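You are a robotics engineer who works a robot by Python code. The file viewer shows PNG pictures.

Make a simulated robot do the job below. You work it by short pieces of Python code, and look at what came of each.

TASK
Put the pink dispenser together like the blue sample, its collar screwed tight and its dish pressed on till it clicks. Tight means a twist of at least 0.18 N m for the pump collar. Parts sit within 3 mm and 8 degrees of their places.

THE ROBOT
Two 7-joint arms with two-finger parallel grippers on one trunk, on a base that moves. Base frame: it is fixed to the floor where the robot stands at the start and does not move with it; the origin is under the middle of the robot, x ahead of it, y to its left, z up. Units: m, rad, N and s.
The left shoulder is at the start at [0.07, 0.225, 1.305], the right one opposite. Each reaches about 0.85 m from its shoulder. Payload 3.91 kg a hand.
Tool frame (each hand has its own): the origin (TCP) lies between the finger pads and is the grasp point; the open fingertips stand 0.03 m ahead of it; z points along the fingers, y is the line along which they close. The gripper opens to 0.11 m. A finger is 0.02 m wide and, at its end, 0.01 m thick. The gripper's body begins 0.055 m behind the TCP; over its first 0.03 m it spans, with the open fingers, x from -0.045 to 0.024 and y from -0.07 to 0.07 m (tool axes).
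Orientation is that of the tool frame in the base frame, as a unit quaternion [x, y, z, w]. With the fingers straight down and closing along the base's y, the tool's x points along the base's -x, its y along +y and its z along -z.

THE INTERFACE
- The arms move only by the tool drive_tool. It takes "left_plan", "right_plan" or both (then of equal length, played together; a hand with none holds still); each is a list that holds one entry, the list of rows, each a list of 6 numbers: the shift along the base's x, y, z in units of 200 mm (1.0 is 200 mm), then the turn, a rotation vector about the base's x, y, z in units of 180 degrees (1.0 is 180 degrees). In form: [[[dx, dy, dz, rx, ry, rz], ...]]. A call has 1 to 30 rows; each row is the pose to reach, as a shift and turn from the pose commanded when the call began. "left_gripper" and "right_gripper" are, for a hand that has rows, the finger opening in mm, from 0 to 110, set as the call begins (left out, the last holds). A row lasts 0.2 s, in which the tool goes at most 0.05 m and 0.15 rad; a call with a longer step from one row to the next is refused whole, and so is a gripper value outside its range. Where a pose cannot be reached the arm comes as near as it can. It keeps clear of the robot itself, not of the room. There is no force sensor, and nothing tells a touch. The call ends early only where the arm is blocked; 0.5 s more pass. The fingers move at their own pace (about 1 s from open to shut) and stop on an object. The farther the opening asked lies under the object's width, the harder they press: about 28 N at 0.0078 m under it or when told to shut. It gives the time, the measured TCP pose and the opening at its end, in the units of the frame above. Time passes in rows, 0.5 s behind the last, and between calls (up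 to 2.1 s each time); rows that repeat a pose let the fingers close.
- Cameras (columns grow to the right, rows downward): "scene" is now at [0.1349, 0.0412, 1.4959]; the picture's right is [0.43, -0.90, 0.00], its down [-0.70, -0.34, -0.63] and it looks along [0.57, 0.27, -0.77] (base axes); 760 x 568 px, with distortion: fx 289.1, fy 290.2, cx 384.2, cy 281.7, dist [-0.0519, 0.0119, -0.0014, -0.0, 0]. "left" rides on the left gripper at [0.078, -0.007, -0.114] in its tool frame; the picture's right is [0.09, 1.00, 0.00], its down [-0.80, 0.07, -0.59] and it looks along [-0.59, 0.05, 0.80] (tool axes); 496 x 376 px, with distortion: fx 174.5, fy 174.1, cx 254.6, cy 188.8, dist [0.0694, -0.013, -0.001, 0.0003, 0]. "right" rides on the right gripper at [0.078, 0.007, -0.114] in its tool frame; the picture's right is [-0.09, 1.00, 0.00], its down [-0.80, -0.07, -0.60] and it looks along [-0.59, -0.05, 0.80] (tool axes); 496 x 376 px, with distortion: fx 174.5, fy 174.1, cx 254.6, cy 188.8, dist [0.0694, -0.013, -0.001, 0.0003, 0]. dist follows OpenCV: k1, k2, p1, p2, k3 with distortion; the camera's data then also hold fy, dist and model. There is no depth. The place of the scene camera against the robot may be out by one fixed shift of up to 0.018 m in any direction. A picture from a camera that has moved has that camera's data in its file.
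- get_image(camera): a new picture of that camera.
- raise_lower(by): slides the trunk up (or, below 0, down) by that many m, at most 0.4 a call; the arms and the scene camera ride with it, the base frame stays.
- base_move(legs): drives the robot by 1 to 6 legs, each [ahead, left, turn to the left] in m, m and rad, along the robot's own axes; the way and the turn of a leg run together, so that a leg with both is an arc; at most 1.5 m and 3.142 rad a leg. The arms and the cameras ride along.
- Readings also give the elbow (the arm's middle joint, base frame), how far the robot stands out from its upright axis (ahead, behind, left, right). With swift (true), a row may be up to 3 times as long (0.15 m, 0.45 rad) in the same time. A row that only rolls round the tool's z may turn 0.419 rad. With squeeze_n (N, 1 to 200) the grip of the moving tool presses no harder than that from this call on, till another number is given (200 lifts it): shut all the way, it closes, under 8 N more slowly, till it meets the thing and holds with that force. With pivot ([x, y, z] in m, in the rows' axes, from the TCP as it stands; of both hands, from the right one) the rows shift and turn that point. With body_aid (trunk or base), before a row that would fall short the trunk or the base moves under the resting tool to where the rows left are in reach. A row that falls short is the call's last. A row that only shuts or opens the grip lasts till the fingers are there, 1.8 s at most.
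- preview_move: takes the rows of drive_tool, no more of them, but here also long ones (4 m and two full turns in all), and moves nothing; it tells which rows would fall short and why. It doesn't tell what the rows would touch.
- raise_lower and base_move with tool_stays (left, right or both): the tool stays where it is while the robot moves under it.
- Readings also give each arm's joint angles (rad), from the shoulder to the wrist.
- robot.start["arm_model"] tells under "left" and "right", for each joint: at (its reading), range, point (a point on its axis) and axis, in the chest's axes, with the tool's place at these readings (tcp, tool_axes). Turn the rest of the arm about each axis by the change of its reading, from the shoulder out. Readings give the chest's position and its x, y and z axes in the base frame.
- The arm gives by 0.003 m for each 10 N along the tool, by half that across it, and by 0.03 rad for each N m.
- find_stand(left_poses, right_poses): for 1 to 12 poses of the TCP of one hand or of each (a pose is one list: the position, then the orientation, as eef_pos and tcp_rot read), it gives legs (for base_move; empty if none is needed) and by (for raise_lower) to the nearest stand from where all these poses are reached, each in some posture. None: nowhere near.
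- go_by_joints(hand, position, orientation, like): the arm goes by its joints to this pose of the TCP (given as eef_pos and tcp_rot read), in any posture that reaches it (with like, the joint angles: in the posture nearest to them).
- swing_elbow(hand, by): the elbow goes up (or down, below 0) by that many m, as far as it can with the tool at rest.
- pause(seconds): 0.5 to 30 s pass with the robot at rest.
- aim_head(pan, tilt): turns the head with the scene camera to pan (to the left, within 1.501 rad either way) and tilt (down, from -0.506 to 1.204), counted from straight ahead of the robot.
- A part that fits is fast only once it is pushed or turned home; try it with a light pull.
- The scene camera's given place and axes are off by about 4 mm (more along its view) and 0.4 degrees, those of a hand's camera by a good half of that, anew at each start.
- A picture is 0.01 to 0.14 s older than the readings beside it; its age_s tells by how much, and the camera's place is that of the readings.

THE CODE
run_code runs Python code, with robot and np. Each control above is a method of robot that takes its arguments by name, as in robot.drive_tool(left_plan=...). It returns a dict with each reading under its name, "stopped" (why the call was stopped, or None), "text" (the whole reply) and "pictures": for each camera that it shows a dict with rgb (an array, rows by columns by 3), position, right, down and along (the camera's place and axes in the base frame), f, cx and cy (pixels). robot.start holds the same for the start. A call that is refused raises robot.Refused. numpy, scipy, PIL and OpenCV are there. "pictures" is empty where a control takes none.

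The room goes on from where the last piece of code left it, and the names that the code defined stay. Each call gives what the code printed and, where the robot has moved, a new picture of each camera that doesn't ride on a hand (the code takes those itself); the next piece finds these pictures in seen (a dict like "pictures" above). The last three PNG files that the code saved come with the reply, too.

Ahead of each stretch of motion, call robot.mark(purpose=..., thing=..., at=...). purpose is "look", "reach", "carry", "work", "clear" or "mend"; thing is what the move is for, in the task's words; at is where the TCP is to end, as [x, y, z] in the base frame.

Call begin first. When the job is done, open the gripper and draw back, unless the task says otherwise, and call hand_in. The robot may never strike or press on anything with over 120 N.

Request:
begin()

```text
The code runs in /workdir/runs/start0.
t: 0.0
left_eef_pos: [0.3567, 0.3663, 1.1394]
left_tcp_rot: [-0.001, 1.0, -0.001, 0.0]
left_width: 0.11
left_joint angles: [0.014, 2.272, -0.023, 2.227, -1.089, 0.532, 2.349]
left_elbow: [0.0871, 0.4567, 1.4961]
right_eef_pos: [0.4423, 0.0209, 1.1335]
right_tcp_rot: [0.0, 1.0, -0.001, -0.001]
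right_width: 0.11
right_joint angles: [2.375, 0.038, -2.192, 1.745, -0.859, 0.695, -3.005]
right_elbow: [0.285, -0.2208, 1.5109]
trunk travel left (down, up): [-0.8, 0.14]
robot x, y, heading: [0.0005, -0.0018, -0.002]
stands out: [0.489, 0.265, 0.538, 0.291]
chest position: [0.0036, 0.0024, 1.3054]
chest axes: [[1.0, 0.0, -0.0033], [0.0, 1.0, -0.0018], [0.0033, 0.0018, 1.0]]
head pan, tilt: [0.45, 0.881]
at 0 s; pictures: scene
```

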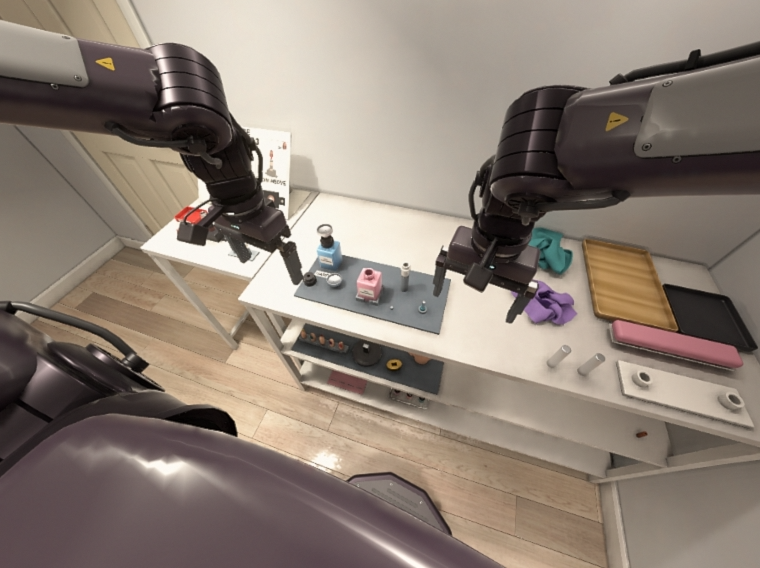

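```python
from PIL import Image
import cv2, json
print(robot.start.keys())
print(robot.start['arm_model'])
def save(p,name,crop=None,scale=1):
    im=Image.fromarray(p['rgb'])
    if crop: im=im.crop(crop)
    if scale!=1: im=im.resize((int(im.width*scale),int(im.height*scale)),Image.LANCZOS)
    im.save(name)
S0=robot.get_image(camera='scene')
print(S0.keys())
s=S0['pictures']['scene']
print({k:v for k,v in s.items() if k!='rgb'})
save(s,'a.png',(280,210,460,345),6)
L0=robot.get_image(camera='left')['pictures']['left']
R0=robot.get_image(camera='right')['pictures']['right']
print({k:v for k,v in L0.items() if k!='rgb'})
print({k:v for k,v in R0.items() if k!='rgb'})
save(L0,'b.png',None,2.5); save(R0,'c.png',None,2.5)
```

```text
dict_keys(['stopped', 'text', 't', 'left_eef_pos', 'left_tcp_rot', 'left_width', 'left_joint angles', 'left_elbow', 'right_eef_pos', 'right_tcp_rot', 'right_width', 'right_joint angles', 'right_elbow', 'trunk travel left (down, up)', 'robot x, y, heading', 'stands out', 'chest position', 'chest axes', 'head pan, tilt', 'pictures', 'arm_model'])
{'left': {'at': [0.01449, 2.2719, -0.02321, 2.22704, -1.08943, 0.53198, 2.34991], 'range': [[-1.15192, 2.96706], [-0.40143, 2.56563], [-2.56563, 2.56563], [0.03491, 2.51327], [-1.46608, 1.46608], [-2.00713, 2.00713], [-3.00197, 3.00197]], 'point': [[0.0657, 0.1527, 0.0007], [0.0657, 0.2227, 0.0008], [0.0647, 0.2914, 0.059], [0.0822, 0.4519, 0.1947], [0.322, 0.3349, 0.0926], [0.3492, 0.3621, 0.0282], [0.3495, 0.3621, -0.0268]], 'axis': [[0.0, -1.0, -0.0018], [0.9998, 0.0, 0.0178], [0.0115, -0.763, -0.6463], [-0.0096, 0.6462, -0.7631], [-0.6009, -0.6137, -0.5122], [-0.7128, 0.7013, -0.0039], [-0.0067, -0.0013, 1.0]], 'slides': [False, False, False, False, False, False, False], 'tcp': [0.3504, 0.3623, -0.1618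], 'tool_axes': [[-1.0, -0.0019, -0.0067], [-0.0019, 1.0, 0.0013], [0.0067, 0.0013, -1.0]]}, 'right': {'at': [2.37469, 0.03752, -2.19161, 1.74568, -0.858, 0.69482, -3.00458], 'range': [[-1.15192, 2.96706], [-0.40143, 2.56563], [-2.56563, 2.56563], [0.03491, 2.51327], [-1.46608, 1.46608], [-2.00713, 2.00713], [-3.00197, 3.00197]], 'point': [[0.0657, -0.1573, 0.0001], [0.0657, -0.2273, 0.0], [0.1279, -0.2308, 0.065], [0.2818, -0.2227, 0.209], [0.3865, 0.0096, 0.0798], [0.4344, 0.0163, 0.0225], [0.4347, 0.0165, -0.0325]], 'axis': [[0.0, -1.0, -0.0018], [0.7224, 0.0012, -0.6915], [0.691, -0.0389, 0.7218], [-0.5725, 0.5802, 0.5793], [0.7573, 0.1034, 0.6449], [-0.1367, 0.9906, 0.0017], [0.0057, 0.0025, -1.0]], 'slides': [False, False, False, False, False, False, False], 'tcp': [0.4355, 0.0168, -0.1675], 'tool_axes': [[-1.0, -0.0001, -0.0057], [-0.0001, 1.0, 0.0025], [0.0057, 0.0025, -1.0]]}}
dict_keys(['stopped', 'text', 'taken', 'pictures'])
{'position': array([0.1349, 0.0412, 1.4959]), 'right': array([ 4.345e-01, -9.007e-01,  2.000e-04]), 'down': array([-0.6973, -0.3365, -0.6329]), 'along': array([ 0.5701,  0.2749, -0.7742]), 'f': 289.1, 'cx': 384.2, 'cy': 281.7, 'fy': 290.2, 'dist': array([-0.0519,  0.0119, -0.0014, -0.    ,  0.    ]), 'model': 'radial', 'age_s': 0.02}
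{'position': array([0.2811, 0.3606, 1.2525]), 'right': array([-9.050e-02,  9.959e-01, -7.000e-04]), 'down': array([0.8014, 0.0732, 0.5936]), 'along': array([ 0.5913,  0.0532, -0.8047]), 'f': 174.5, 'cx': 254.6, 'cy': 188.8, 'fy': 174.1, 'dist': array([ 0.0694, -0.013 , -0.001 ,  0.0003,  0.    ]), 'model': 'radial', 'age_s': 0.024}
{'position': array([0.3659, 0.0282, 1.2483]), 'right': array([ 0.0882,  0.9961, -0.0027]), 'down': array([ 0.8019, -0.0694,  0.5934]), 'along': array([ 0.5909, -0.0545, -0.8049]), 'f': 174.5, 'cx': 254.6, 'cy': 188.8, 'fy': 174.1, 'dist': array([ 0.0694, -0.013 , -0.001 ,  0.0003,  0.    ]), 'model': 'radial', 'age_s': 0.041}
at 0 s; pictures: a.png, b.png, c.png
```

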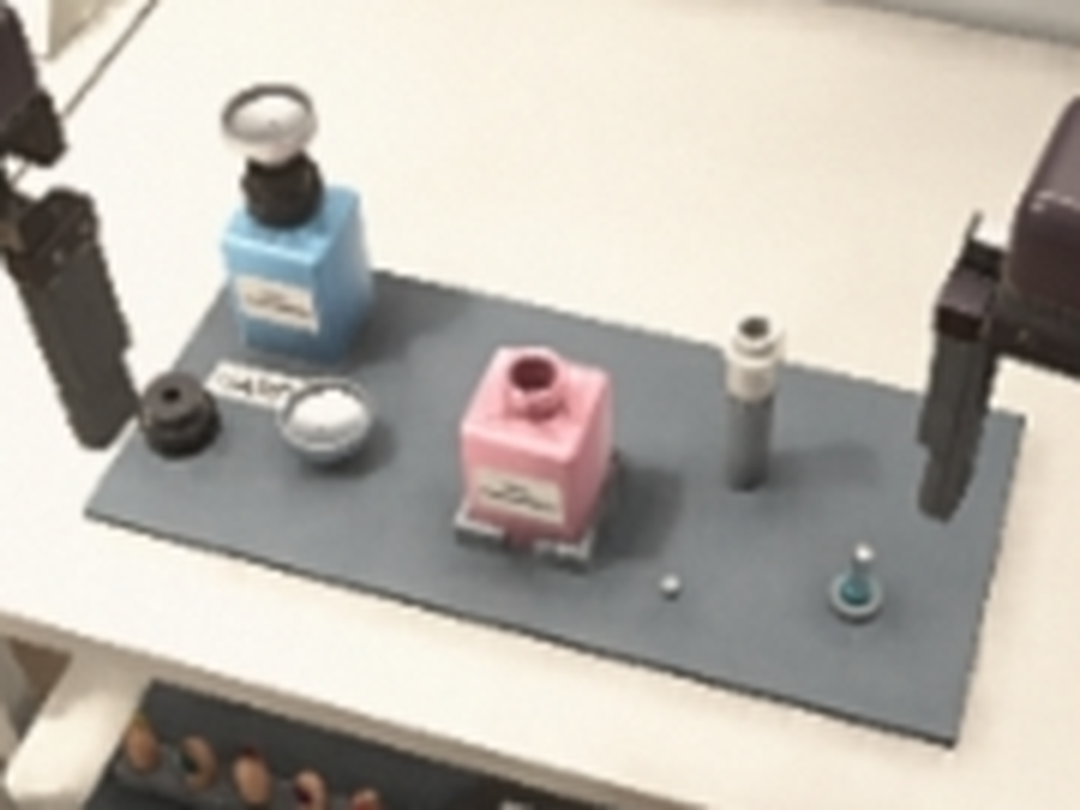

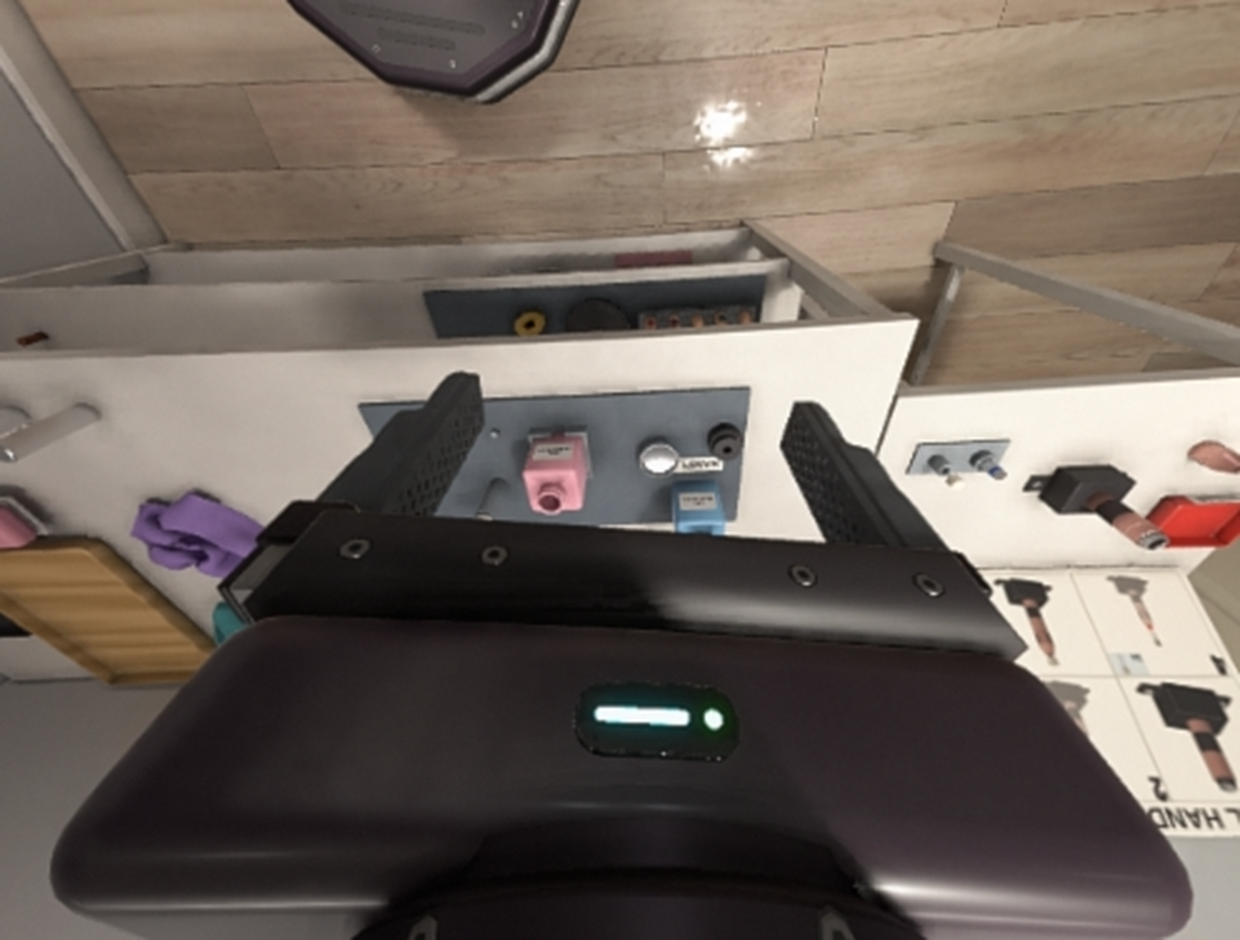

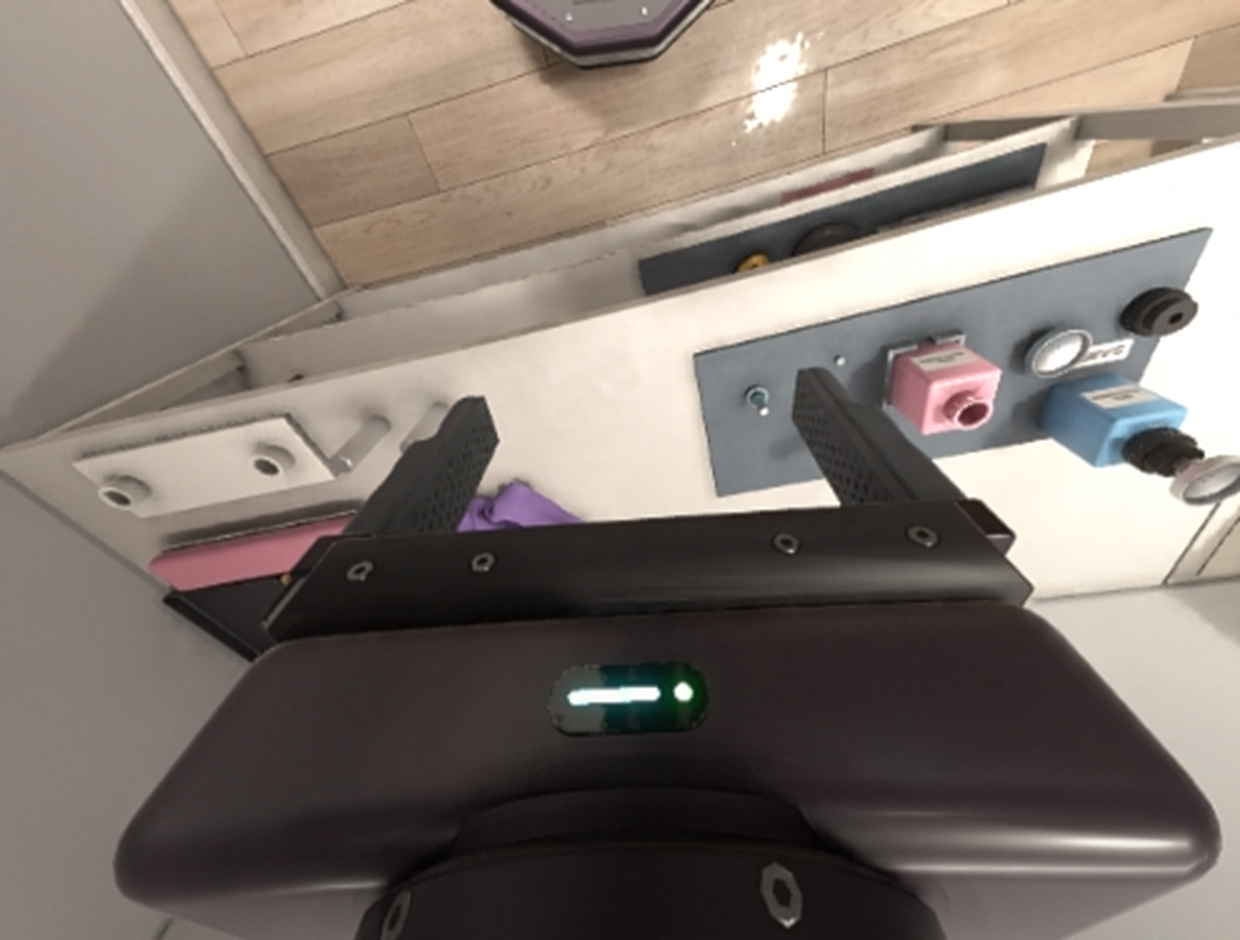

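```python
from scipy.spatial.transform import Rotation as Rot
def K(p): return np.array([[p['f'],0,p['cx']],[0,p.get('fy',p['f']),p['cy']],[0,0,1.]])
def Rm(p):
    R=np.array([p['right'],p['down'],p['along']],float)
    u,_,vt=np.linalg.svd(R); return u@vt
def ray(p,uv):
    n=cv2.undistortPointsIter(np.array([[uv]],float),K(p),np.array(p['dist'],float),None,None,(3,100,1e-10))[0,0]
    d=Rm(p).T@np.array([n[0],n[1],1]); return np.array(p['position'],float),d/np.linalg.norm(d)
def proj(p,X):
    X=np.atleast_2d(np.array(X,float))
    Xc=(X-p['position'])@Rm(p).T
    uv,_=cv2.projectPoints(Xc,np.zeros(3),np.zeros(3),K(p),np.array(p['dist'],float))
    return uv[:,0,:].squeeze()
def onz(p,uv,z):
    o,d=ray(p,uv); return o+d*(z-o[2])/d[2]
def tri(obs):
    A=np.zeros((3,3));b=np.zeros(3)
    for p,uv in obs:
        o,d=ray(p,uv); M=np.eye(3)-np.outer(d,d); A+=M;b+=M@o
    X=np.linalg.solve(A,b)
    return X,[np.round(proj(p,X)-uv,1) for p,uv in obs]
from PIL import ImageDraw
def zoom(p,name,box,scale,grid=10,pts=None,lines=None,gamma=1.0):
    x0,y0,x1,y1=box
    rgb=p['rgb']
    if gamma!=1: rgb=(255*(rgb/255.)**gamma).astype(np.uint8)
    im=Image.fromarray(rgb).crop(box).resize(((x1-x0)*scale,(y1-y0)*scale),Image.BICUBIC)
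    d=ImageDraw.Draw(im)
    T=lambda u,v:((u-x0+.5)*scale,(v-y0+.5)*scale)
    if grid:
        for u in range((x0//grid+1)*grid,x1,grid):
            x=T(u,0)[0]; d.line([(x,0),(x,8)],fill=(255,0,0)); d.text((x+2,8),str(u),fill=(255,0,0))
        for v in range((y0//grid+1)*grid,y1,grid):
            y=T(0,v)[1]; d.line([(0,y),(8,y)],fill=(255,0,0)); d.text((10,y-5),str(v),fill=(255,0,0))
    if pts is not None:
        for u,v in np.atleast_2d(pts):
            x,y=T(u,v); d.ellipse([x-1.5,y-1.5,x+1.5,y+1.5],fill=(0,255,0))
    if lines is not None:
        for L in lines:
            d.line([T(u,v) for u,v in L],fill=(0,255,0),width=1)
    im.save(name)
zoom(L0,'a.png',(170,145,310,225),9)
zoom(R0,'b.png',(270,80,496,210),6)
zoom(s,'c.png',(160,110,310,270),7)
```

```text
at 0 s; pictures: a.png, b.png, c.png
```

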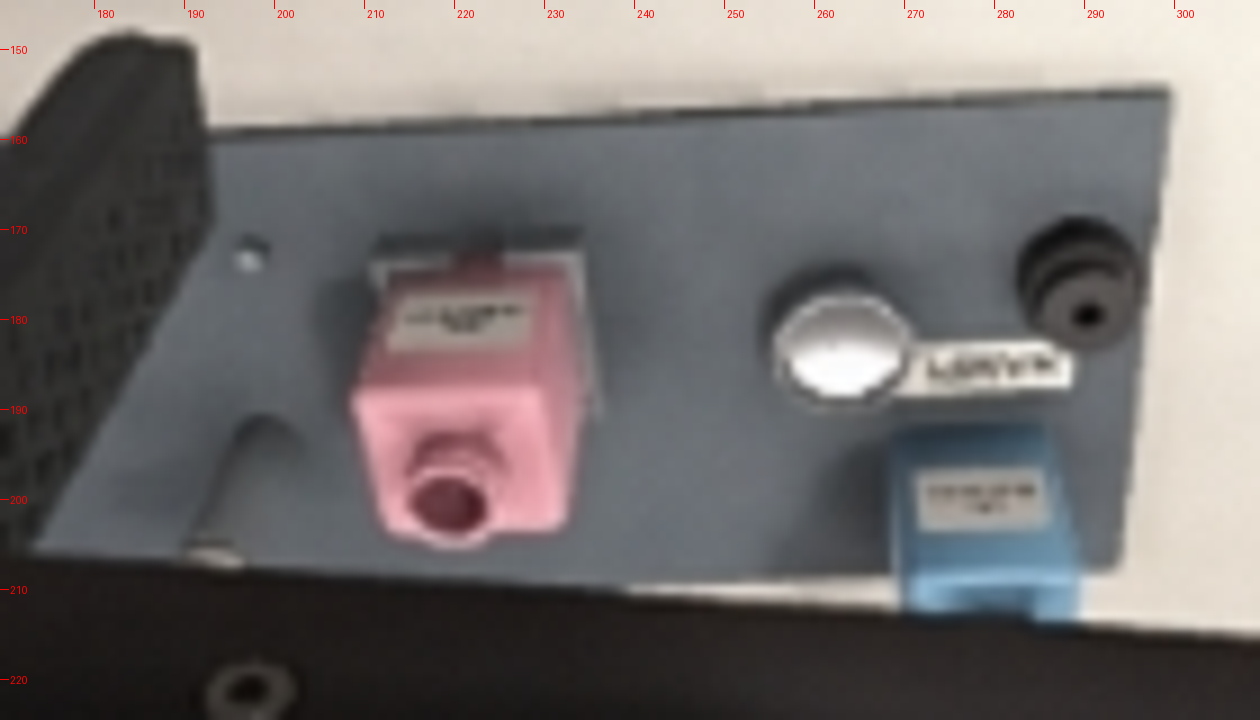

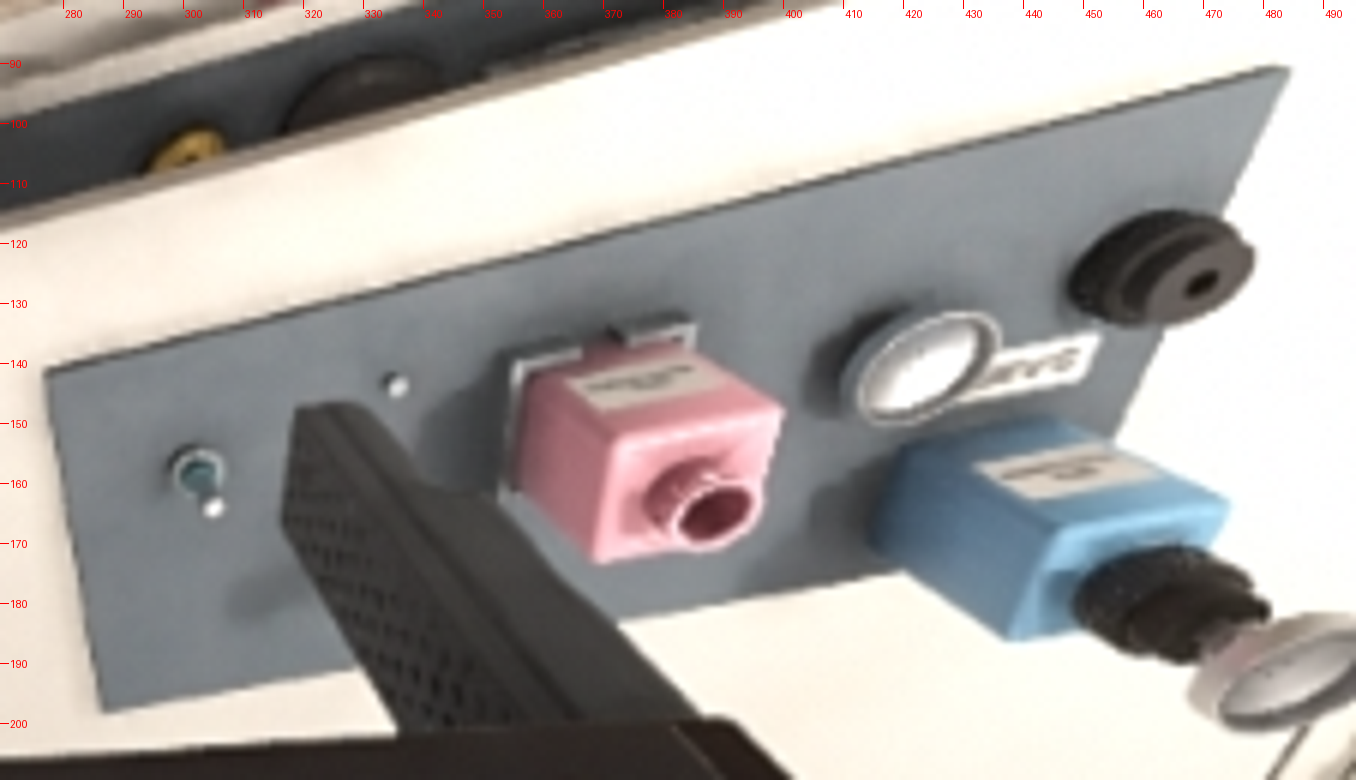

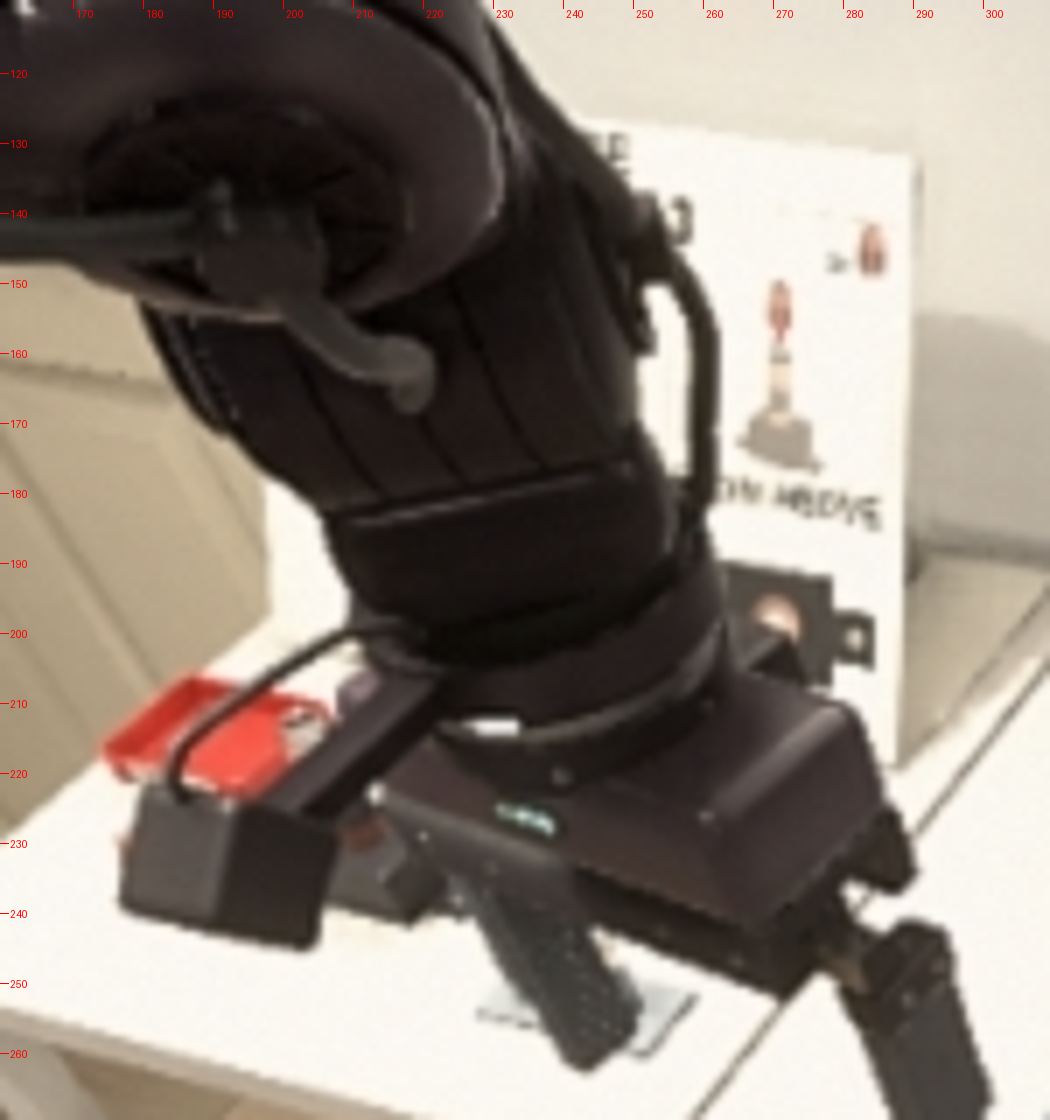

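```python
zoom(s,'a.png',(290,215,390,315),11)
zoom(s,'b.png',(350,250,455,340),11)
```

```text
at 0 s; pictures: a.png, b.png
```

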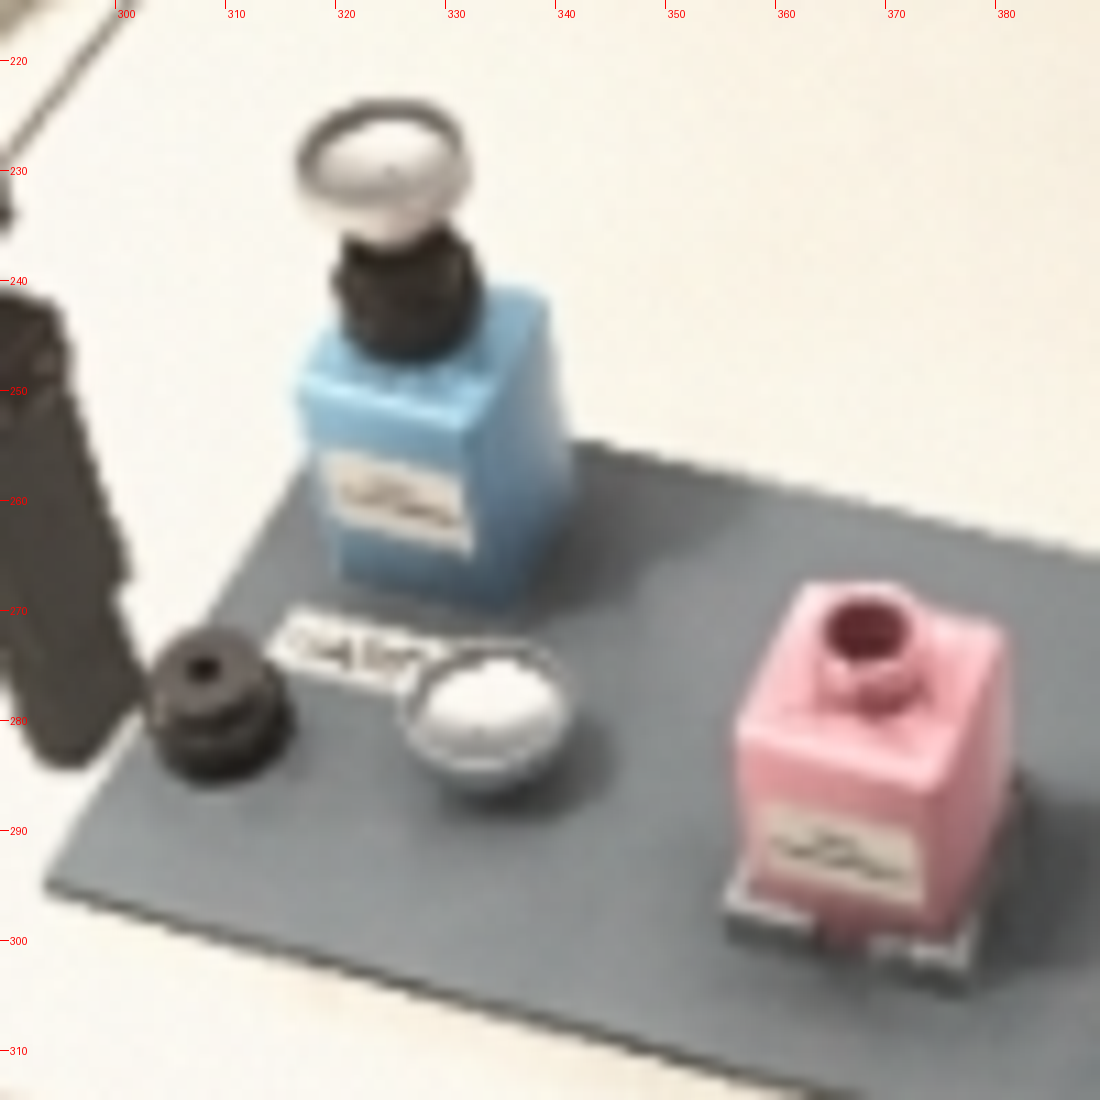

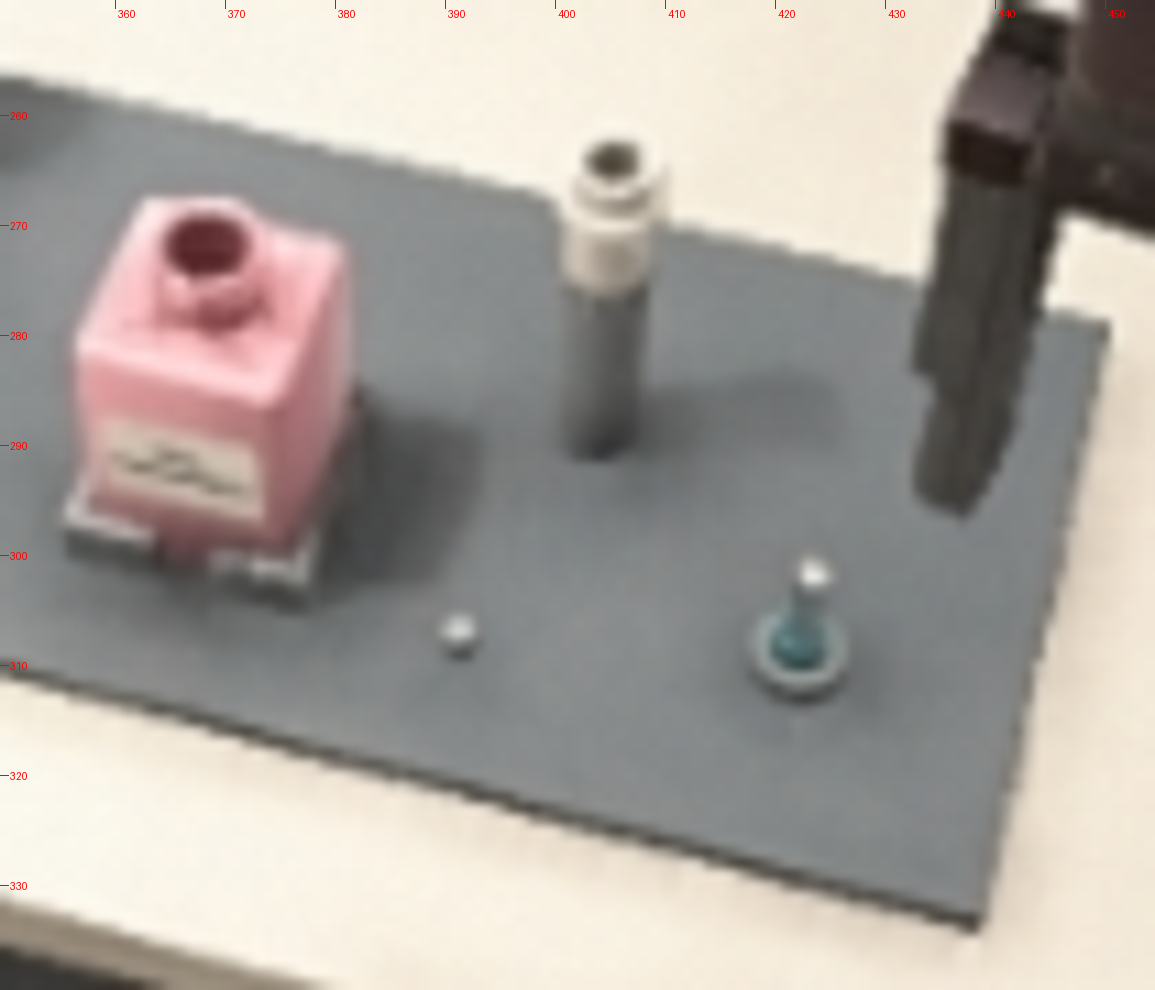

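```python
np.set_printoptions(precision=4,suppress=True,linewidth=150)
P={
'mat_fl':[(L0,(299.6,154.3)),(R0,(484.5,90.5)),(s,(293.3,295.0))],
'mat_fr':[(R0,(276.7,141.0)),(s,(438.6,333.5))],
'mat_br':[(R0,(286.7,198.3)),(s,(450.6,279))],
'mouth':[(L0,(219.3,200.6)),(R0,(388.6,165.0)),(s,(368.3,271.8))],
'ball':[(L0,(197.3,172.8)),(R0,(335.3,143.4)),(s,(391.2,307.3))],
'collar_hole':[(L0,(290.5,179.5)),(R0,(469.9,126.8)),(s,(307.9,275.3))],
'dish':[(L0,(263.3,183.4)),(R0,(424.2,140.6)),(s,(333.7,278.8))],
'pist_top':[(R0,(304.9,164.1)),(s,(423.5,301.6))],
'pist_base':[(R0,(302.3,158.0)),(s,(422.3,308.6))],
'sample_dish':[(R0,(485,192)),(s,(324.5,228.8))],
}
for k,v in P.items():
    print(k,*tri(v))
    if len(v)==3: print('   LR',*tri(v[:2]))
```

```text
mat_fl [0.4786 0.5043 0.8059] [array([ 0.6, -0.4]), array([1.5, 0.4]), array([1.1, 0.5])]
   LR [0.479  0.5027 0.8049] [array([-0. , -0.5]), array([0.1, 0.7])]
mat_fr [0.5396 0.072  0.8127] [array([1.3, 0.2]), array([1.1, 0.8])]
mat_br [0.7767 0.1074 0.7637] [array([0.3, 0.6]), array([0. , 0.7])]
mouth [0.5782 0.298  0.9094] [array([ 0.6, -0.2]), array([2.1, 0.4]), array([1.5, 0.8])]
   LR [0.5795 0.296  0.9072] [array([-0. , -0.4]), array([0.2, 0.5])]
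ball [0.5595 0.2199 0.8153] [array([ 0.3, -0.1]), array([1.5, 0.3]), array([1.3, 0.8])]
   LR [0.561  0.2179 0.8119] [array([-0.1, -0.3]), array([0.1, 0.4])]
collar_hole [0.5424 0.4879 0.8372] [array([ 0.7, -0.5]), array([1.7, 0.5]), array([1.2, 0.5])]
   LR [0.543  0.4861 0.8362] [array([-0.1, -0.6]), array([0.2, 0.7])]
dish [0.567  0.4133 0.8323] [array([ 0.5, -0.2]), array([1.6, 0.4]), array([1.1, 0.7])]
   LR [0.5678 0.4118 0.8305] [array([-0.1, -0.4]), array([0.1, 0.5])]
pist_top [0.6049 0.1437 0.8307] [array([0.9, 0.8]), array([0.5, 1.1])]
pist_base [0.5996 0.1422 0.8042] [array([0.9, 0.7]), array([0.5, 1. ])]
sample_dish [0.6448 0.4814 0.94  ] [array([0.3, 1. ]), array([-0.2,  0.7])]
at 0 s; pictures: none, as the robot has not moved
```

```python
from scipy.optimize import least_squares
def adj(p,dt,dr):
    q=dict(p); R=Rot.from_rotvec(dr).as_matrix()
    q['position']=p['position']+dt
    for k in('right','down','along'): q[k]=R@p[k]
    return q
keys=list(P.keys())
X0=np.array([tri(P[k])[0] for k in keys])
def res(x):
    cams={id(s):adj(s,x[0:3],x[3:6]),id(L0):adj(L0,x[6:9],x[9:12]),id(R0):adj(R0,x[12:15],x[15:18])}
    X=x[18:].reshape(-1,3); r=[]
    for k,Xk in zip(keys,X):
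        for p,uv in P[k]: r+=list((proj(cams[id(p)],Xk)-uv)/0.4)
    r+=list(x[0:3]/0.010)+list(x[3:6]/0.006)+list(x[6:9]/0.002)+list(x[9:12]/0.004)+list(x[12:15]/0.002)+list(x[15:18]/0.004)
    zs=[X[keys.index(k),2] for k in('mat_fl','mat_fr','mat_br')]
    r+=[(zs[0]-zs[1])/0.0005,(zs[0]-zs[2])/0.0005]
    return np.array(r)
o=least_squares(res,np.r_[np.zeros(18),X0.ravel()])
print(o.x[:18].reshape(-1,3),o.cost)
for k,X in zip(keys,o.x[18:].reshape(-1,3)): print(k,X)
sc=adj(s,o.x[:3],o.x[3:6]); SCADJ=o.x[:6].copy()
zm=o.x[18:].reshape(-1,3)[0,2]
b=onz(sc,(404,288.6),zm); print('pump base',b, onz(L0,(199,193.3),zm))
def height(p,xy,uv):
    o_,d=ray(p,uv); t=np.dot(np.array(xy[:2])-o_[:2],d[:2])/np.dot(d[:2],d[:2]); return o_+t*d
for nm,uv in [('top',(405.2,264)),('flange',(405.1,266.8)),('stand top',(404.6,273.3))]: print(nm,height(sc,b,uv))
for nm,X,px in [('pump body',b+[0,0,.08],7.8),('bore',b+[0,0,.1],5),('flange',b+[0,0,.1],9.6),('mouth',[.58,.297,.907],8),('ball',[.56,.218,.81],3.8),('collar',[.543,.486,.82],13.5),('dish',[.568,.41,.83],15.8),('piston',[.6,.142,.81],5.3),('ring',[.6,.142,.81],9)]:
    print(nm, px/289*np.dot(np.array(X)-sc['position'],sc['along']))
```

```text
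[[ 0.0006 -0.0064 -0.0027]
 [ 0.0021  0.0009 -0.0012]
 [-0.0002  0.0001 -0.0007]
 [-0.0007  0.001   0.001 ]
 [ 0.0002  0.0002  0.0008]
 [ 0.0008 -0.0009 -0.001 ]] 2.266623004881597
mat_fl [0.4787 0.5022 0.8061]
mat_fr [0.5425 0.0699 0.8061]
mat_br [0.7398 0.0992 0.8061]
mouth [0.5796 0.2966 0.9072]
ball [0.5611 0.2185 0.8121]
collar_hole [0.5427 0.4863 0.8365]
dish [0.5677 0.412  0.8309]
pist_top [0.5954 0.1378 0.8454]
pist_base [0.5926 0.1371 0.8157]
sample_dish [0.6349 0.4657 0.9511]
pump base [0.6428 0.2142 0.8061] [0.6434 0.2134 0.8061]
top [0.6421 0.2163 0.9143]
flange [0.6422 0.216  0.9031]
stand top [0.6422 0.216  0.8759]
pump body 0.021821089864248234
bore 0.013720009008340028
flange 0.026342417296012846
mouth 0.02157342666167321
ball 0.010798423682311976
collar 0.04100153242003846
dish 0.0471964968314039
piston 0.01509449700867612
ring 0.025632164731714164
at 0 s; pictures: none, as the robot has not moved
```

```python
from scipy.spatial.transform import Slerp
RD=Rot.from_quat([0,1,0,0])
def yawR(deg): return Rot.from_euler('z',deg,degrees=True)*RD
st=robot.start
CMD={h:[np.array(st[h+'_eef_pos'],float),Rot.from_quat(st[h+'_tcp_rot'])] for h in('left','right')}
LAST={'r':st}
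LOG=[]
def path_rows(hand,wps,vmax=0.035,wmax=0.13,blend=0.03,hold=0,ease=True):
    """wps: list of (pos, Rot or None); returns absolute poses, one per row"""
    ps=[CMD[hand][0]]; rs=[CMD[hand][1]]
    for p,r in wps:
        ps.append(np.array(p,float) if p is not None else ps[-1]); rs.append(r if r is not None else rs[-1])
    cost=[max(np.linalg.norm(ps[i+1]-ps[i])/vmax,(rs[i+1]*rs[i].inv()).magnitude()/wmax,1e-6) for i in range(len(ps)-1)]
    T=np.r_[0,np.cumsum(cost)]; sl=Slerp(T,Rot.concatenate(rs)); ps=np.array(ps)
    lin=lambda t:np.array([np.interp(t,T,ps[:,k]) for k in range(3)])
    def pos(t):
        for i in range(1,len(T)-1):
            b=min(blend/vmax,cost[i-1]/2,cost[i]/2)
            if b>0 and abs(t-T[i])<b:
                u=(t-T[i]+b)/(2*b); return (1-u)**2*lin(T[i]-b)+2*u*(1-u)*ps[i]+u*u*lin(T[i]+b)
        return lin(t)
    n=int(np.ceil(T[-1]+(1.5 if ease and T[-1]>1.0 else 0)))
    w=np.ones(n)
    if ease and n>=3:
        w[0]=0.5; w[-1]=0.4
        if n>=6: w[-2]=0.8; w[1]=0.9
    tt=np.cumsum(w)/w.sum()*T[-1]; tt[-1]=T[-1]
    out=[(pos(t),sl(min(t,T[-1]))) for t in tt]
    return out+[out[-1]]*hold
def rel(hand,poses):
    p0,r0=CMD[hand]
    return [[*((p-p0)/0.2),*((r*r0.inv()).as_rotvec()/np.pi)] for p,r in poses]
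def fl(rows): return [[[float(v) for v in r] for r in rows]]
def report(r,hand):
    p=np.array(r[hand+'_eef_pos']); R=Rot.from_quat(r[hand+'_tcp_rot'])
    print(hand,'t',r['t'],'stopped',r['stopped'],'pos',p,'err mm',np.round((p-CMD[hand][0])*1e3,1),'rot err deg',np.round(np.degrees((R*CMD[hand][1].inv()).as_rotvec()),2),'w',r[hand+'_width'],'\n  q',r[hand+'_joint angles'],'trunk',r['trunk travel left (down, up)'])
def drive(hand,poses,grip=None,**kw):
    a={hand+'_plan':fl(rel(hand,poses))}
    if grip is not None: a[hand+'_gripper']=grip
    r=robot.drive_tool(**a,**kw)
    CMD[hand]=[poses[-1][0].copy(),poses[-1][1]]; LAST['r']=r; LOG.append((hand,CMD[hand][0].copy(),CMD[hand][1],{k:v for k,v in r.items() if k!='pictures'}))
    report(r,hand)
    if r['stopped']: print(r['text'])
    return r
def go(hand,wps,grip=None,kw={},**pk): return drive(hand,path_rows(hand,wps,**pk),grip,**kw)
def prev(hand,poses):
    r=robot.preview_move(**{hand+'_plan':fl(rel(hand,poses))}); print(r['text']); return r
PICS={}
def pic(cam,name):
    p=robot.get_image(camera=cam)['pictures'][cam]
    r=LAST['r']
    if cam!='scene':
        p['tcp']=np.array(r[cam+'_eef_pos']); p['R']=Rot.from_quat(r[cam+'_tcp_rot']); p['w']=r[cam+'_width']
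    PICS[name]=p; return p
prev('left',[(np.array(p),RD) for p in [(0.60,0.24,1.02),(0.642,0.215,0.965),(0.642,0.215,0.93),(0.642,0.215,1.05),(0.58,0.297,1.05),(0.58,0.297,0.93),(0.561,0.218,0.93),(0.561,0.218,0.838),(0.593,0.137,0.86),(0.543,0.486,0.95),(0.543,0.486,0.84)]])
```

```text
left hand would fall short: row 1, 2, 3, 4, 5, 6, 7, 8, 9, 10, 11 (row 1: joint 1, 2 at its end (1 is at the shoulder); short by 0.048 m and 0.0 rad; another posture of the arm reaches the last pose; with body_aid the robot looks for a place from which the rows are in reach)
at 0 s; pictures: scene
```

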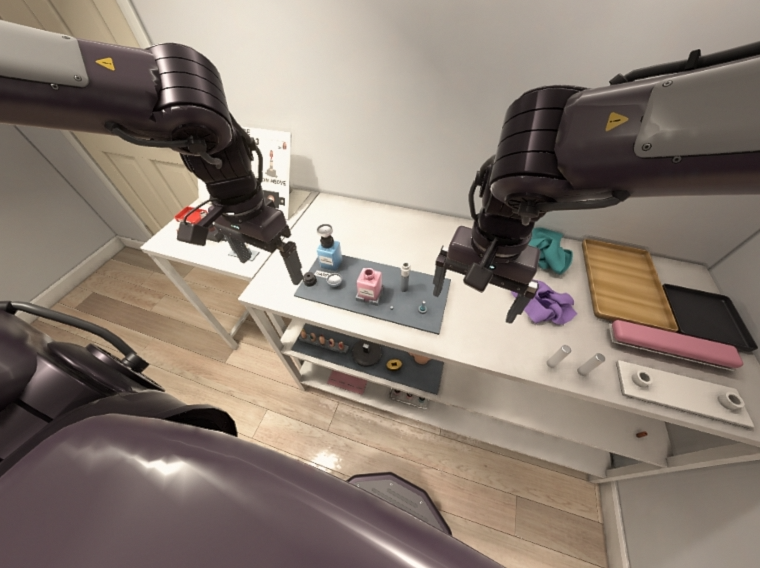

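```python
AM=robot.start['arm_model']
def fk(hand,q,chest=None,full=False):
    m=AM[hand]; R=np.eye(3); t=np.zeros(3); pts=[];axs=[]
    for i in range(7):
        a=np.array(m['axis'][i]);a=a/np.linalg.norm(a); p=np.array(m['point'][i])
        pts.append(R@p+t); axs.append(R@a)
        Ri=Rot.from_rotvec(a*(q[i]-m['at'][i])).as_matrix()
        t=t+R@(p-Ri@p); R=R@Ri
    P_=R@np.array(m['tcp'])+t; Rt=R@np.array(m['tool_axes']).T
    r=LAST['r']
    cp=np.array(r['chest position']) if chest is None else np.array(chest); ca=np.array(r['chest axes']).T
    out=(cp+ca@P_,Rot.from_matrix(ca@Rt))
    if full: return out+(np.array([cp+ca@p for p in pts]),np.array([ca@a for a in axs]))
    return out
def ik(hand,p,R,q0,chest=None,w=0.01):
    rg=np.array(AM[hand]['range'])
    def f(q):
        P_,R_=fk(hand,q,chest); return np.r_[(P_-p)*10,(R_*R.inv()).as_rotvec()*2,w*(q-q0)]
    o=least_squares(f,np.clip(q0,rg[:,0]+.021,rg[:,1]-.021),bounds=(rg[:,0]+.02,rg[:,1]-.02))
    return o.x,np.linalg.norm(o.fun[:6])
for h in('left','right'):
    a=fk(h,st[h+'_joint angles'],full=True); print(a[0],a[1].as_quat(),st[h+'_eef_pos']); print(a[2])
rng=np.random.default_rng(0)
for h,p in [('left',(0.642,0.215,0.93)),('left',(0.58,0.297,0.95)),('right',(0.642,0.215,0.93)),('right',(0.58,0.297,0.95))]:
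    print(h,p)
    rg=np.array(AM[h]['range']); sols=[]
    for i in range(25):
        q,e=ik(h,np.array(p),RD,rng.uniform(rg[:,0],rg[:,1]),w=0.002)
        if e<0.003: sols.append(q)
    for q in sorted(sols,key=lambda q:q[1]): print('  ',np.round(q,2),np.round(fk(h,q,full=True)[2][3],2))
```

```text
[0.3535 0.3643 1.1417] [-0.0003  1.     -0.0003  0.0017] [0.3567, 0.3663, 1.1394]
[[0.0693 0.1551 1.3056]
 [0.0693 0.2251 1.3056]
 [0.0685 0.2939 1.3637]
 [0.0865 0.4546 1.499 ]
 [0.326  0.3374 1.3963]
 [0.353  0.3645 1.3317]
 [0.3531 0.3644 1.2767]]
[0.439  0.0185 1.1367] [0.0006 1.     0.0002 0.0015] [0.4423, 0.0209, 1.1335]
[[ 0.0693 -0.1549  1.3056]
 [ 0.0693 -0.2249  1.3056]
 [ 0.1317 -0.2283  1.3704]
 [ 0.286  -0.2201  1.5139]
 [ 0.3906  0.0119  1.3842]
 [ 0.4384  0.0185  1.3267]
 [ 0.4385  0.0185  1.2717]]
left (0.642, 0.215, 0.93)
   [ 1.66 -0.19  2.55  0.82  0.82  0.67 -2.42] [0.37 0.18 1.32]
   [ 1.31 -0.18  1.08  0.25  1.41 -0.48 -1.53] [0.36 0.19 1.24]
   [ 0.88 -0.08 -0.12  0.72  1.02 -1.62 -0.88] [0.31 0.2  1.13]
   [ 0.83 -0.06 -0.14  0.8   0.86 -1.66 -0.72] [0.3  0.2  1.12]
   [ 0.76 -0.03 -0.12  0.91  0.55 -1.69 -0.44] [0.29 0.21 1.1 ]
   [ 0.73 -0.01  0.05  0.96 -0.28 -1.7   0.25] [0.28 0.22 1.1 ]
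   [ 0.88  0.06  0.1   0.72 -1.02 -1.62  0.92] [0.31 0.24 1.13]
   [ 1.66  0.16 -2.54  0.82 -0.83  0.67  2.45] [0.37 0.26 1.32]
   [ 1.65  0.16 -2.5   0.8  -0.87  0.66  2.41] [0.37 0.26 1.31]
   [ 1.18  0.18 -0.57  0.33 -1.38 -0.97  1.42] [0.35 0.27 1.21]
left (0.58, 0.297, 0.95)
   [ 1.87 -0.18  2.55  1.27  0.73  0.53 -2.75] [0.36 0.18 1.38]
   [ 0.52  0.11  0.02  1.34  0.28 -1.87 -0.34] [0.23 0.26 1.06]
   [ 1.86  0.48 -2.55  1.25 -0.82  0.49  2.4 ] [0.33 0.35 1.37]
   [ 1.85  0.5  -2.51  1.25 -0.86  0.47  2.38] [0.33 0.36 1.36]
   [ 1.64  0.62 -2.06  1.15 -1.18  0.23  2.13] [0.32 0.38 1.31]
   [ 1.53  0.65 -1.84  1.1  -1.29  0.1   2.05] [0.32 0.39 1.29]
   [ 1.35  0.65 -1.47  1.03 -1.45 -0.13  1.93] [0.31 0.39 1.25]
   [ 1.35  0.65 -1.47  1.03 -1.45 -0.13  1.93] [0.31 0.39 1.25]
   [ 1.35  0.65 -1.47  1.03 -1.45 -0.13  1.93] [0.31 0.39 1.25]
   [ 1.35  0.65 -1.47  1.03 -1.45 -0.13  1.93] [0.31 0.39 1.25]
   [ 1.36  0.66 -1.49  1.04 -1.44 -0.12  1.94] [0.31 0.39 1.25]
   [ 1.43  0.66 -1.64  1.06 -1.38 -0.02  1.98] [0.32 0.39 1.27]
right (0.642, 0.215, 0.93)
right (0.58, 0.297, 0.95)
at 0 s; pictures: none, as the robot has not moved
```

```python
q0=np.array(st['left_joint angles'])
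qn=np.array([1.85,0.4,-2.35,1.2,-0.9,0.5,2.35])
for p in [(0.60,0.24,1.03),(0.642,0.215,0.965),(0.642,0.215,0.93),(0.642,0.215,1.05),(0.58,0.297,1.05),(0.58,0.297,0.93),(0.561,0.218,0.838),(0.593,0.137,0.86),(0.543,0.486,0.84),(0.568,0.412,0.84)]:
    for dz in (0,-0.08):
        q,e=ik('left',np.array(p),RD,qn,chest=np.array(st['chest position'])+[0,0,dz]); print(p,dz,np.round(q,2),round(e,4))
q1,e=ik('left',np.array([0.60,0.24,1.03]),RD,qn)
for t in np.linspace(0,1,11):
    a=fk('left',q0+(q1-q0)*t,full=True); print(np.round(a[0],3),np.round(a[1].apply([0,0,1]),2),np.round(a[2][3],2))
for wp in [[(0.50,0.40,1.05),(0.60,0.24,1.03)],[(0.45,0.45,1.05),(0.55,0.40,1.03),(0.60,0.24,1.03)],[(0.60,0.24,1.03)]]:
    prev('left',path_rows('left',[(p,RD) for p in wp]))
print(robot.find_stand(left_poses=[[*p,0,1,0,0] for p in [(0.642,0.215,0.93),(0.642,0.215,1.05),(0.561,0.218,0.838),(0.593,0.137,0.86),(0.543,0.486,0.84)]])['text'])
```

```text
(0.6, 0.24, 1.03) 0 [ 1.95  0.4  -2.39  1.22 -1.05  0.54  2.39] 0.0
(0.6, 0.24, 1.03) -0.08 [ 2.1   0.39 -2.39  1.22 -1.17  0.66  2.33] 0.0
(0.642, 0.215, 0.965) 0 [ 1.72  0.19 -2.46  0.85 -0.94  0.65  2.38] 0.0001
(0.642, 0.215, 0.965) -0.08 [ 1.89  0.21 -2.46  0.94 -1.05  0.72  2.35] 0.0001
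(0.642, 0.215, 0.93) 0 [ 1.64  0.17 -2.48  0.79 -0.89  0.64  2.39] 0.0001
(0.642, 0.215, 0.93) -0.08 [ 1.82  0.21 -2.45  0.91 -1.    0.68  2.36] 0.0001
(0.642, 0.215, 1.05) 0 [ 1.9   0.21 -2.46  0.94 -1.06  0.73  2.35] 0.0001
(0.642, 0.215, 1.05) -0.08 [ 2.05  0.17 -2.52  0.93 -1.14  0.88  2.3 ] 0.0001
(0.58, 0.297, 1.05) 0 [ 2.04  0.55 -2.44  1.32 -1.07  0.53  2.3 ] 0.0
(0.58, 0.297, 1.05) -0.08 [ 2.2   0.52 -2.45  1.3  -1.2   0.65  2.23] 0.0
(0.58, 0.297, 0.93) 0 [ 1.77  0.51 -2.45  1.2  -0.88  0.43  2.34] 0.0
(0.58, 0.297, 0.93) -0.08 [ 1.96  0.54 -2.44  1.3  -1.01  0.49  2.32] 0.0
(0.561, 0.218, 0.838) 0 [ 1.55  0.35 -2.39  1.12 -0.79  0.31  2.48] 0.0
(0.561, 0.218, 0.838) -0.08 [ 1.75  0.42 -2.37  1.3  -0.9   0.33  2.5 ] 0.0
(0.593, 0.137, 0.86) 0 [ 1.53  0.12 -2.36  0.91 -0.87  0.42  2.54] 0.0001
(0.593, 0.137, 0.86) -0.08 [ 1.72  0.19 -2.32  1.1  -0.97  0.44  2.56] 0.0
(0.543, 0.486, 0.84) 0 [ 1.5   0.68 -2.55  0.83 -0.67  0.56  2.03] 0.0001
(0.543, 0.486, 0.84) -0.08 [ 1.75  0.78 -2.55  1.03 -0.85  0.51  1.95] 0.0
(0.568, 0.412, 0.84) 0 [ 1.53  0.57 -2.54  0.89 -0.68  0.52  2.17] 0.0
(0.568, 0.412, 0.84) -0.08 [ 1.76  0.65 -2.55  1.09 -0.83  0.5   2.13] 0.0
[0.354 0.364 1.142] [ 0. -0. -1.] [0.09 0.45 1.5 ]
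[0.364 0.388 1.127] [ 0.08 -0.19 -0.98] [0.06 0.49 1.45]
[0.377 0.391 1.097] [ 0.13 -0.37 -0.92] [0.05 0.51 1.39]
[0.394 0.371 1.061] [ 0.14 -0.52 -0.84] [0.07 0.52 1.34]
[0.416 0.331 1.026] [ 0.11 -0.63 -0.77] [0.1  0.52 1.29]
[0.437 0.28  0.998] [ 0.03 -0.69 -0.73] [0.15 0.51 1.26]
[0.456 0.231 0.977] [-0.06 -0.68 -0.73] [0.2  0.49 1.25]
[0.475 0.197 0.964] [-0.14 -0.61 -0.78] [0.25 0.46 1.27]
[0.502 0.186 0.961] [-0.18 -0.47 -0.87] [0.3  0.42 1.3 ]
[0.544 0.203 0.978] [-0.13 -0.26 -0.96] [0.33 0.38 1.34]
[0.6  0.24 1.03] [ 0. -0. -1.] [0.34 0.33 1.4 ]
left hand would fall short: row 10, 11, 12 (row 10: joint 1, 2 at its end (1 is at the shoulder); short by 0.01 m and 0.0 rad; another posture of the arm reaches the last pose; with body_aid the robot looks for a place from which the rows are in reach)
left hand would fall short: row 12, 13, 14 (row 12: joint 1, 2 at its end (1 is at the shoulder); short by 0.023 m and 0.0 rad; another posture of the arm reaches the last pose; with body_aid the robot looks for a place from which the rows are in reach)
left hand would fall short: row 9, 10 (row 9: joint 1, 2 at its end (1 is at the shoulder); short by 0.027 m and 0.0 rad; another posture of the arm reaches the last pose; with body_aid the robot looks for a place from which the rows are in reach)
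legs: [[0.075, 0.0, 0.0]]
by: -0.1
at 0 s; pictures: scene
```

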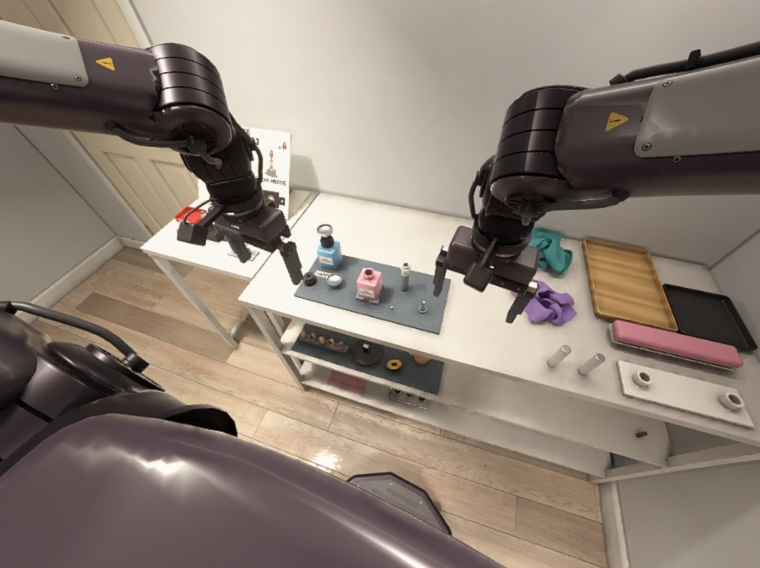

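```python
W=[(0.642,0.215,0.93),(0.642,0.215,1.05),(0.58,0.297,1.05),(0.58,0.297,0.93),(0.561,0.218,0.838),(0.593,0.137,0.86),(0.543,0.486,0.84),(0.568,0.412,0.84)]
for p in W:
    print(p,robot.find_stand(left_poses=[[*p,0,1,0,0]])['text'].replace('\n',' '))
print('right all',robot.find_stand(right_poses=[[*p,0,1,0,0] for p in W])['text'])
print('both',robot.find_stand(right_poses=[[*p,0,1,0,0] for p in W[:6]],left_poses=[[*p,0,1,0,0] for p in W[2:4]+W[6:]])['text'])
for px in [(240,300),(500,378),(759,445),(141,248),(250,282),(320,193)]: print(px,onz(sc,px,0.804))
for px in [(121,245),(233,345),(300,390),(0,345),(60,297),(600,482)]: print('floor',px,onz(sc,px,0))
```

```text
(0.642, 0.215, 0.93) legs: [[0.075, 0.0, 0.0]] by: 0.0
(0.642, 0.215, 1.05) legs: [[0.075, 0.0, 0.0]] by: 0.0
(0.58, 0.297, 1.05) legs: [] by: 0.0
(0.58, 0.297, 0.93) legs: [] by: -0.1
(0.561, 0.218, 0.838) legs: [] by: -0.1
(0.593, 0.137, 0.86) legs: [[0.075, 0.0, 0.0]] by: 0.0
(0.543, 0.486, 0.84) legs: [[0.075, 0.075, 0.0]] by: 0.0
(0.568, 0.412, 0.84) legs: [[0.075, 0.075, 0.0]] by: 0.0
right all legs: [[0.15, 0.375, 0.0]]
by: -0.1
both legs: [[0.15, 0.15, 0.0]]
by: 0.0
(240, 300) [0.3946 0.6358 0.804 ]
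(500, 378) [ 0.4915 -0.1069  0.804 ]
(759, 445) [ 0.5802 -0.6593  0.804 ]
(141, 248) [0.4083 1.1216 0.804 ]
(250, 282) [0.4609 0.6565 0.804 ]
(320, 193) [0.9537 0.725  0.804 ]
floor (121, 245) [0.6783 2.5698 0.    ]
floor (233, 345) [0.4363 1.1472 0.    ]
floor (300, 390) [0.3977 0.6467 0.    ]
floor (0, 345) [-0.1968  2.4177  0.    ]
floor (60, 297) [0.1694 2.4732 0.    ]
floor (600, 482) [ 0.6224 -0.7773  0.    ]
at 0 s; pictures: scene
```

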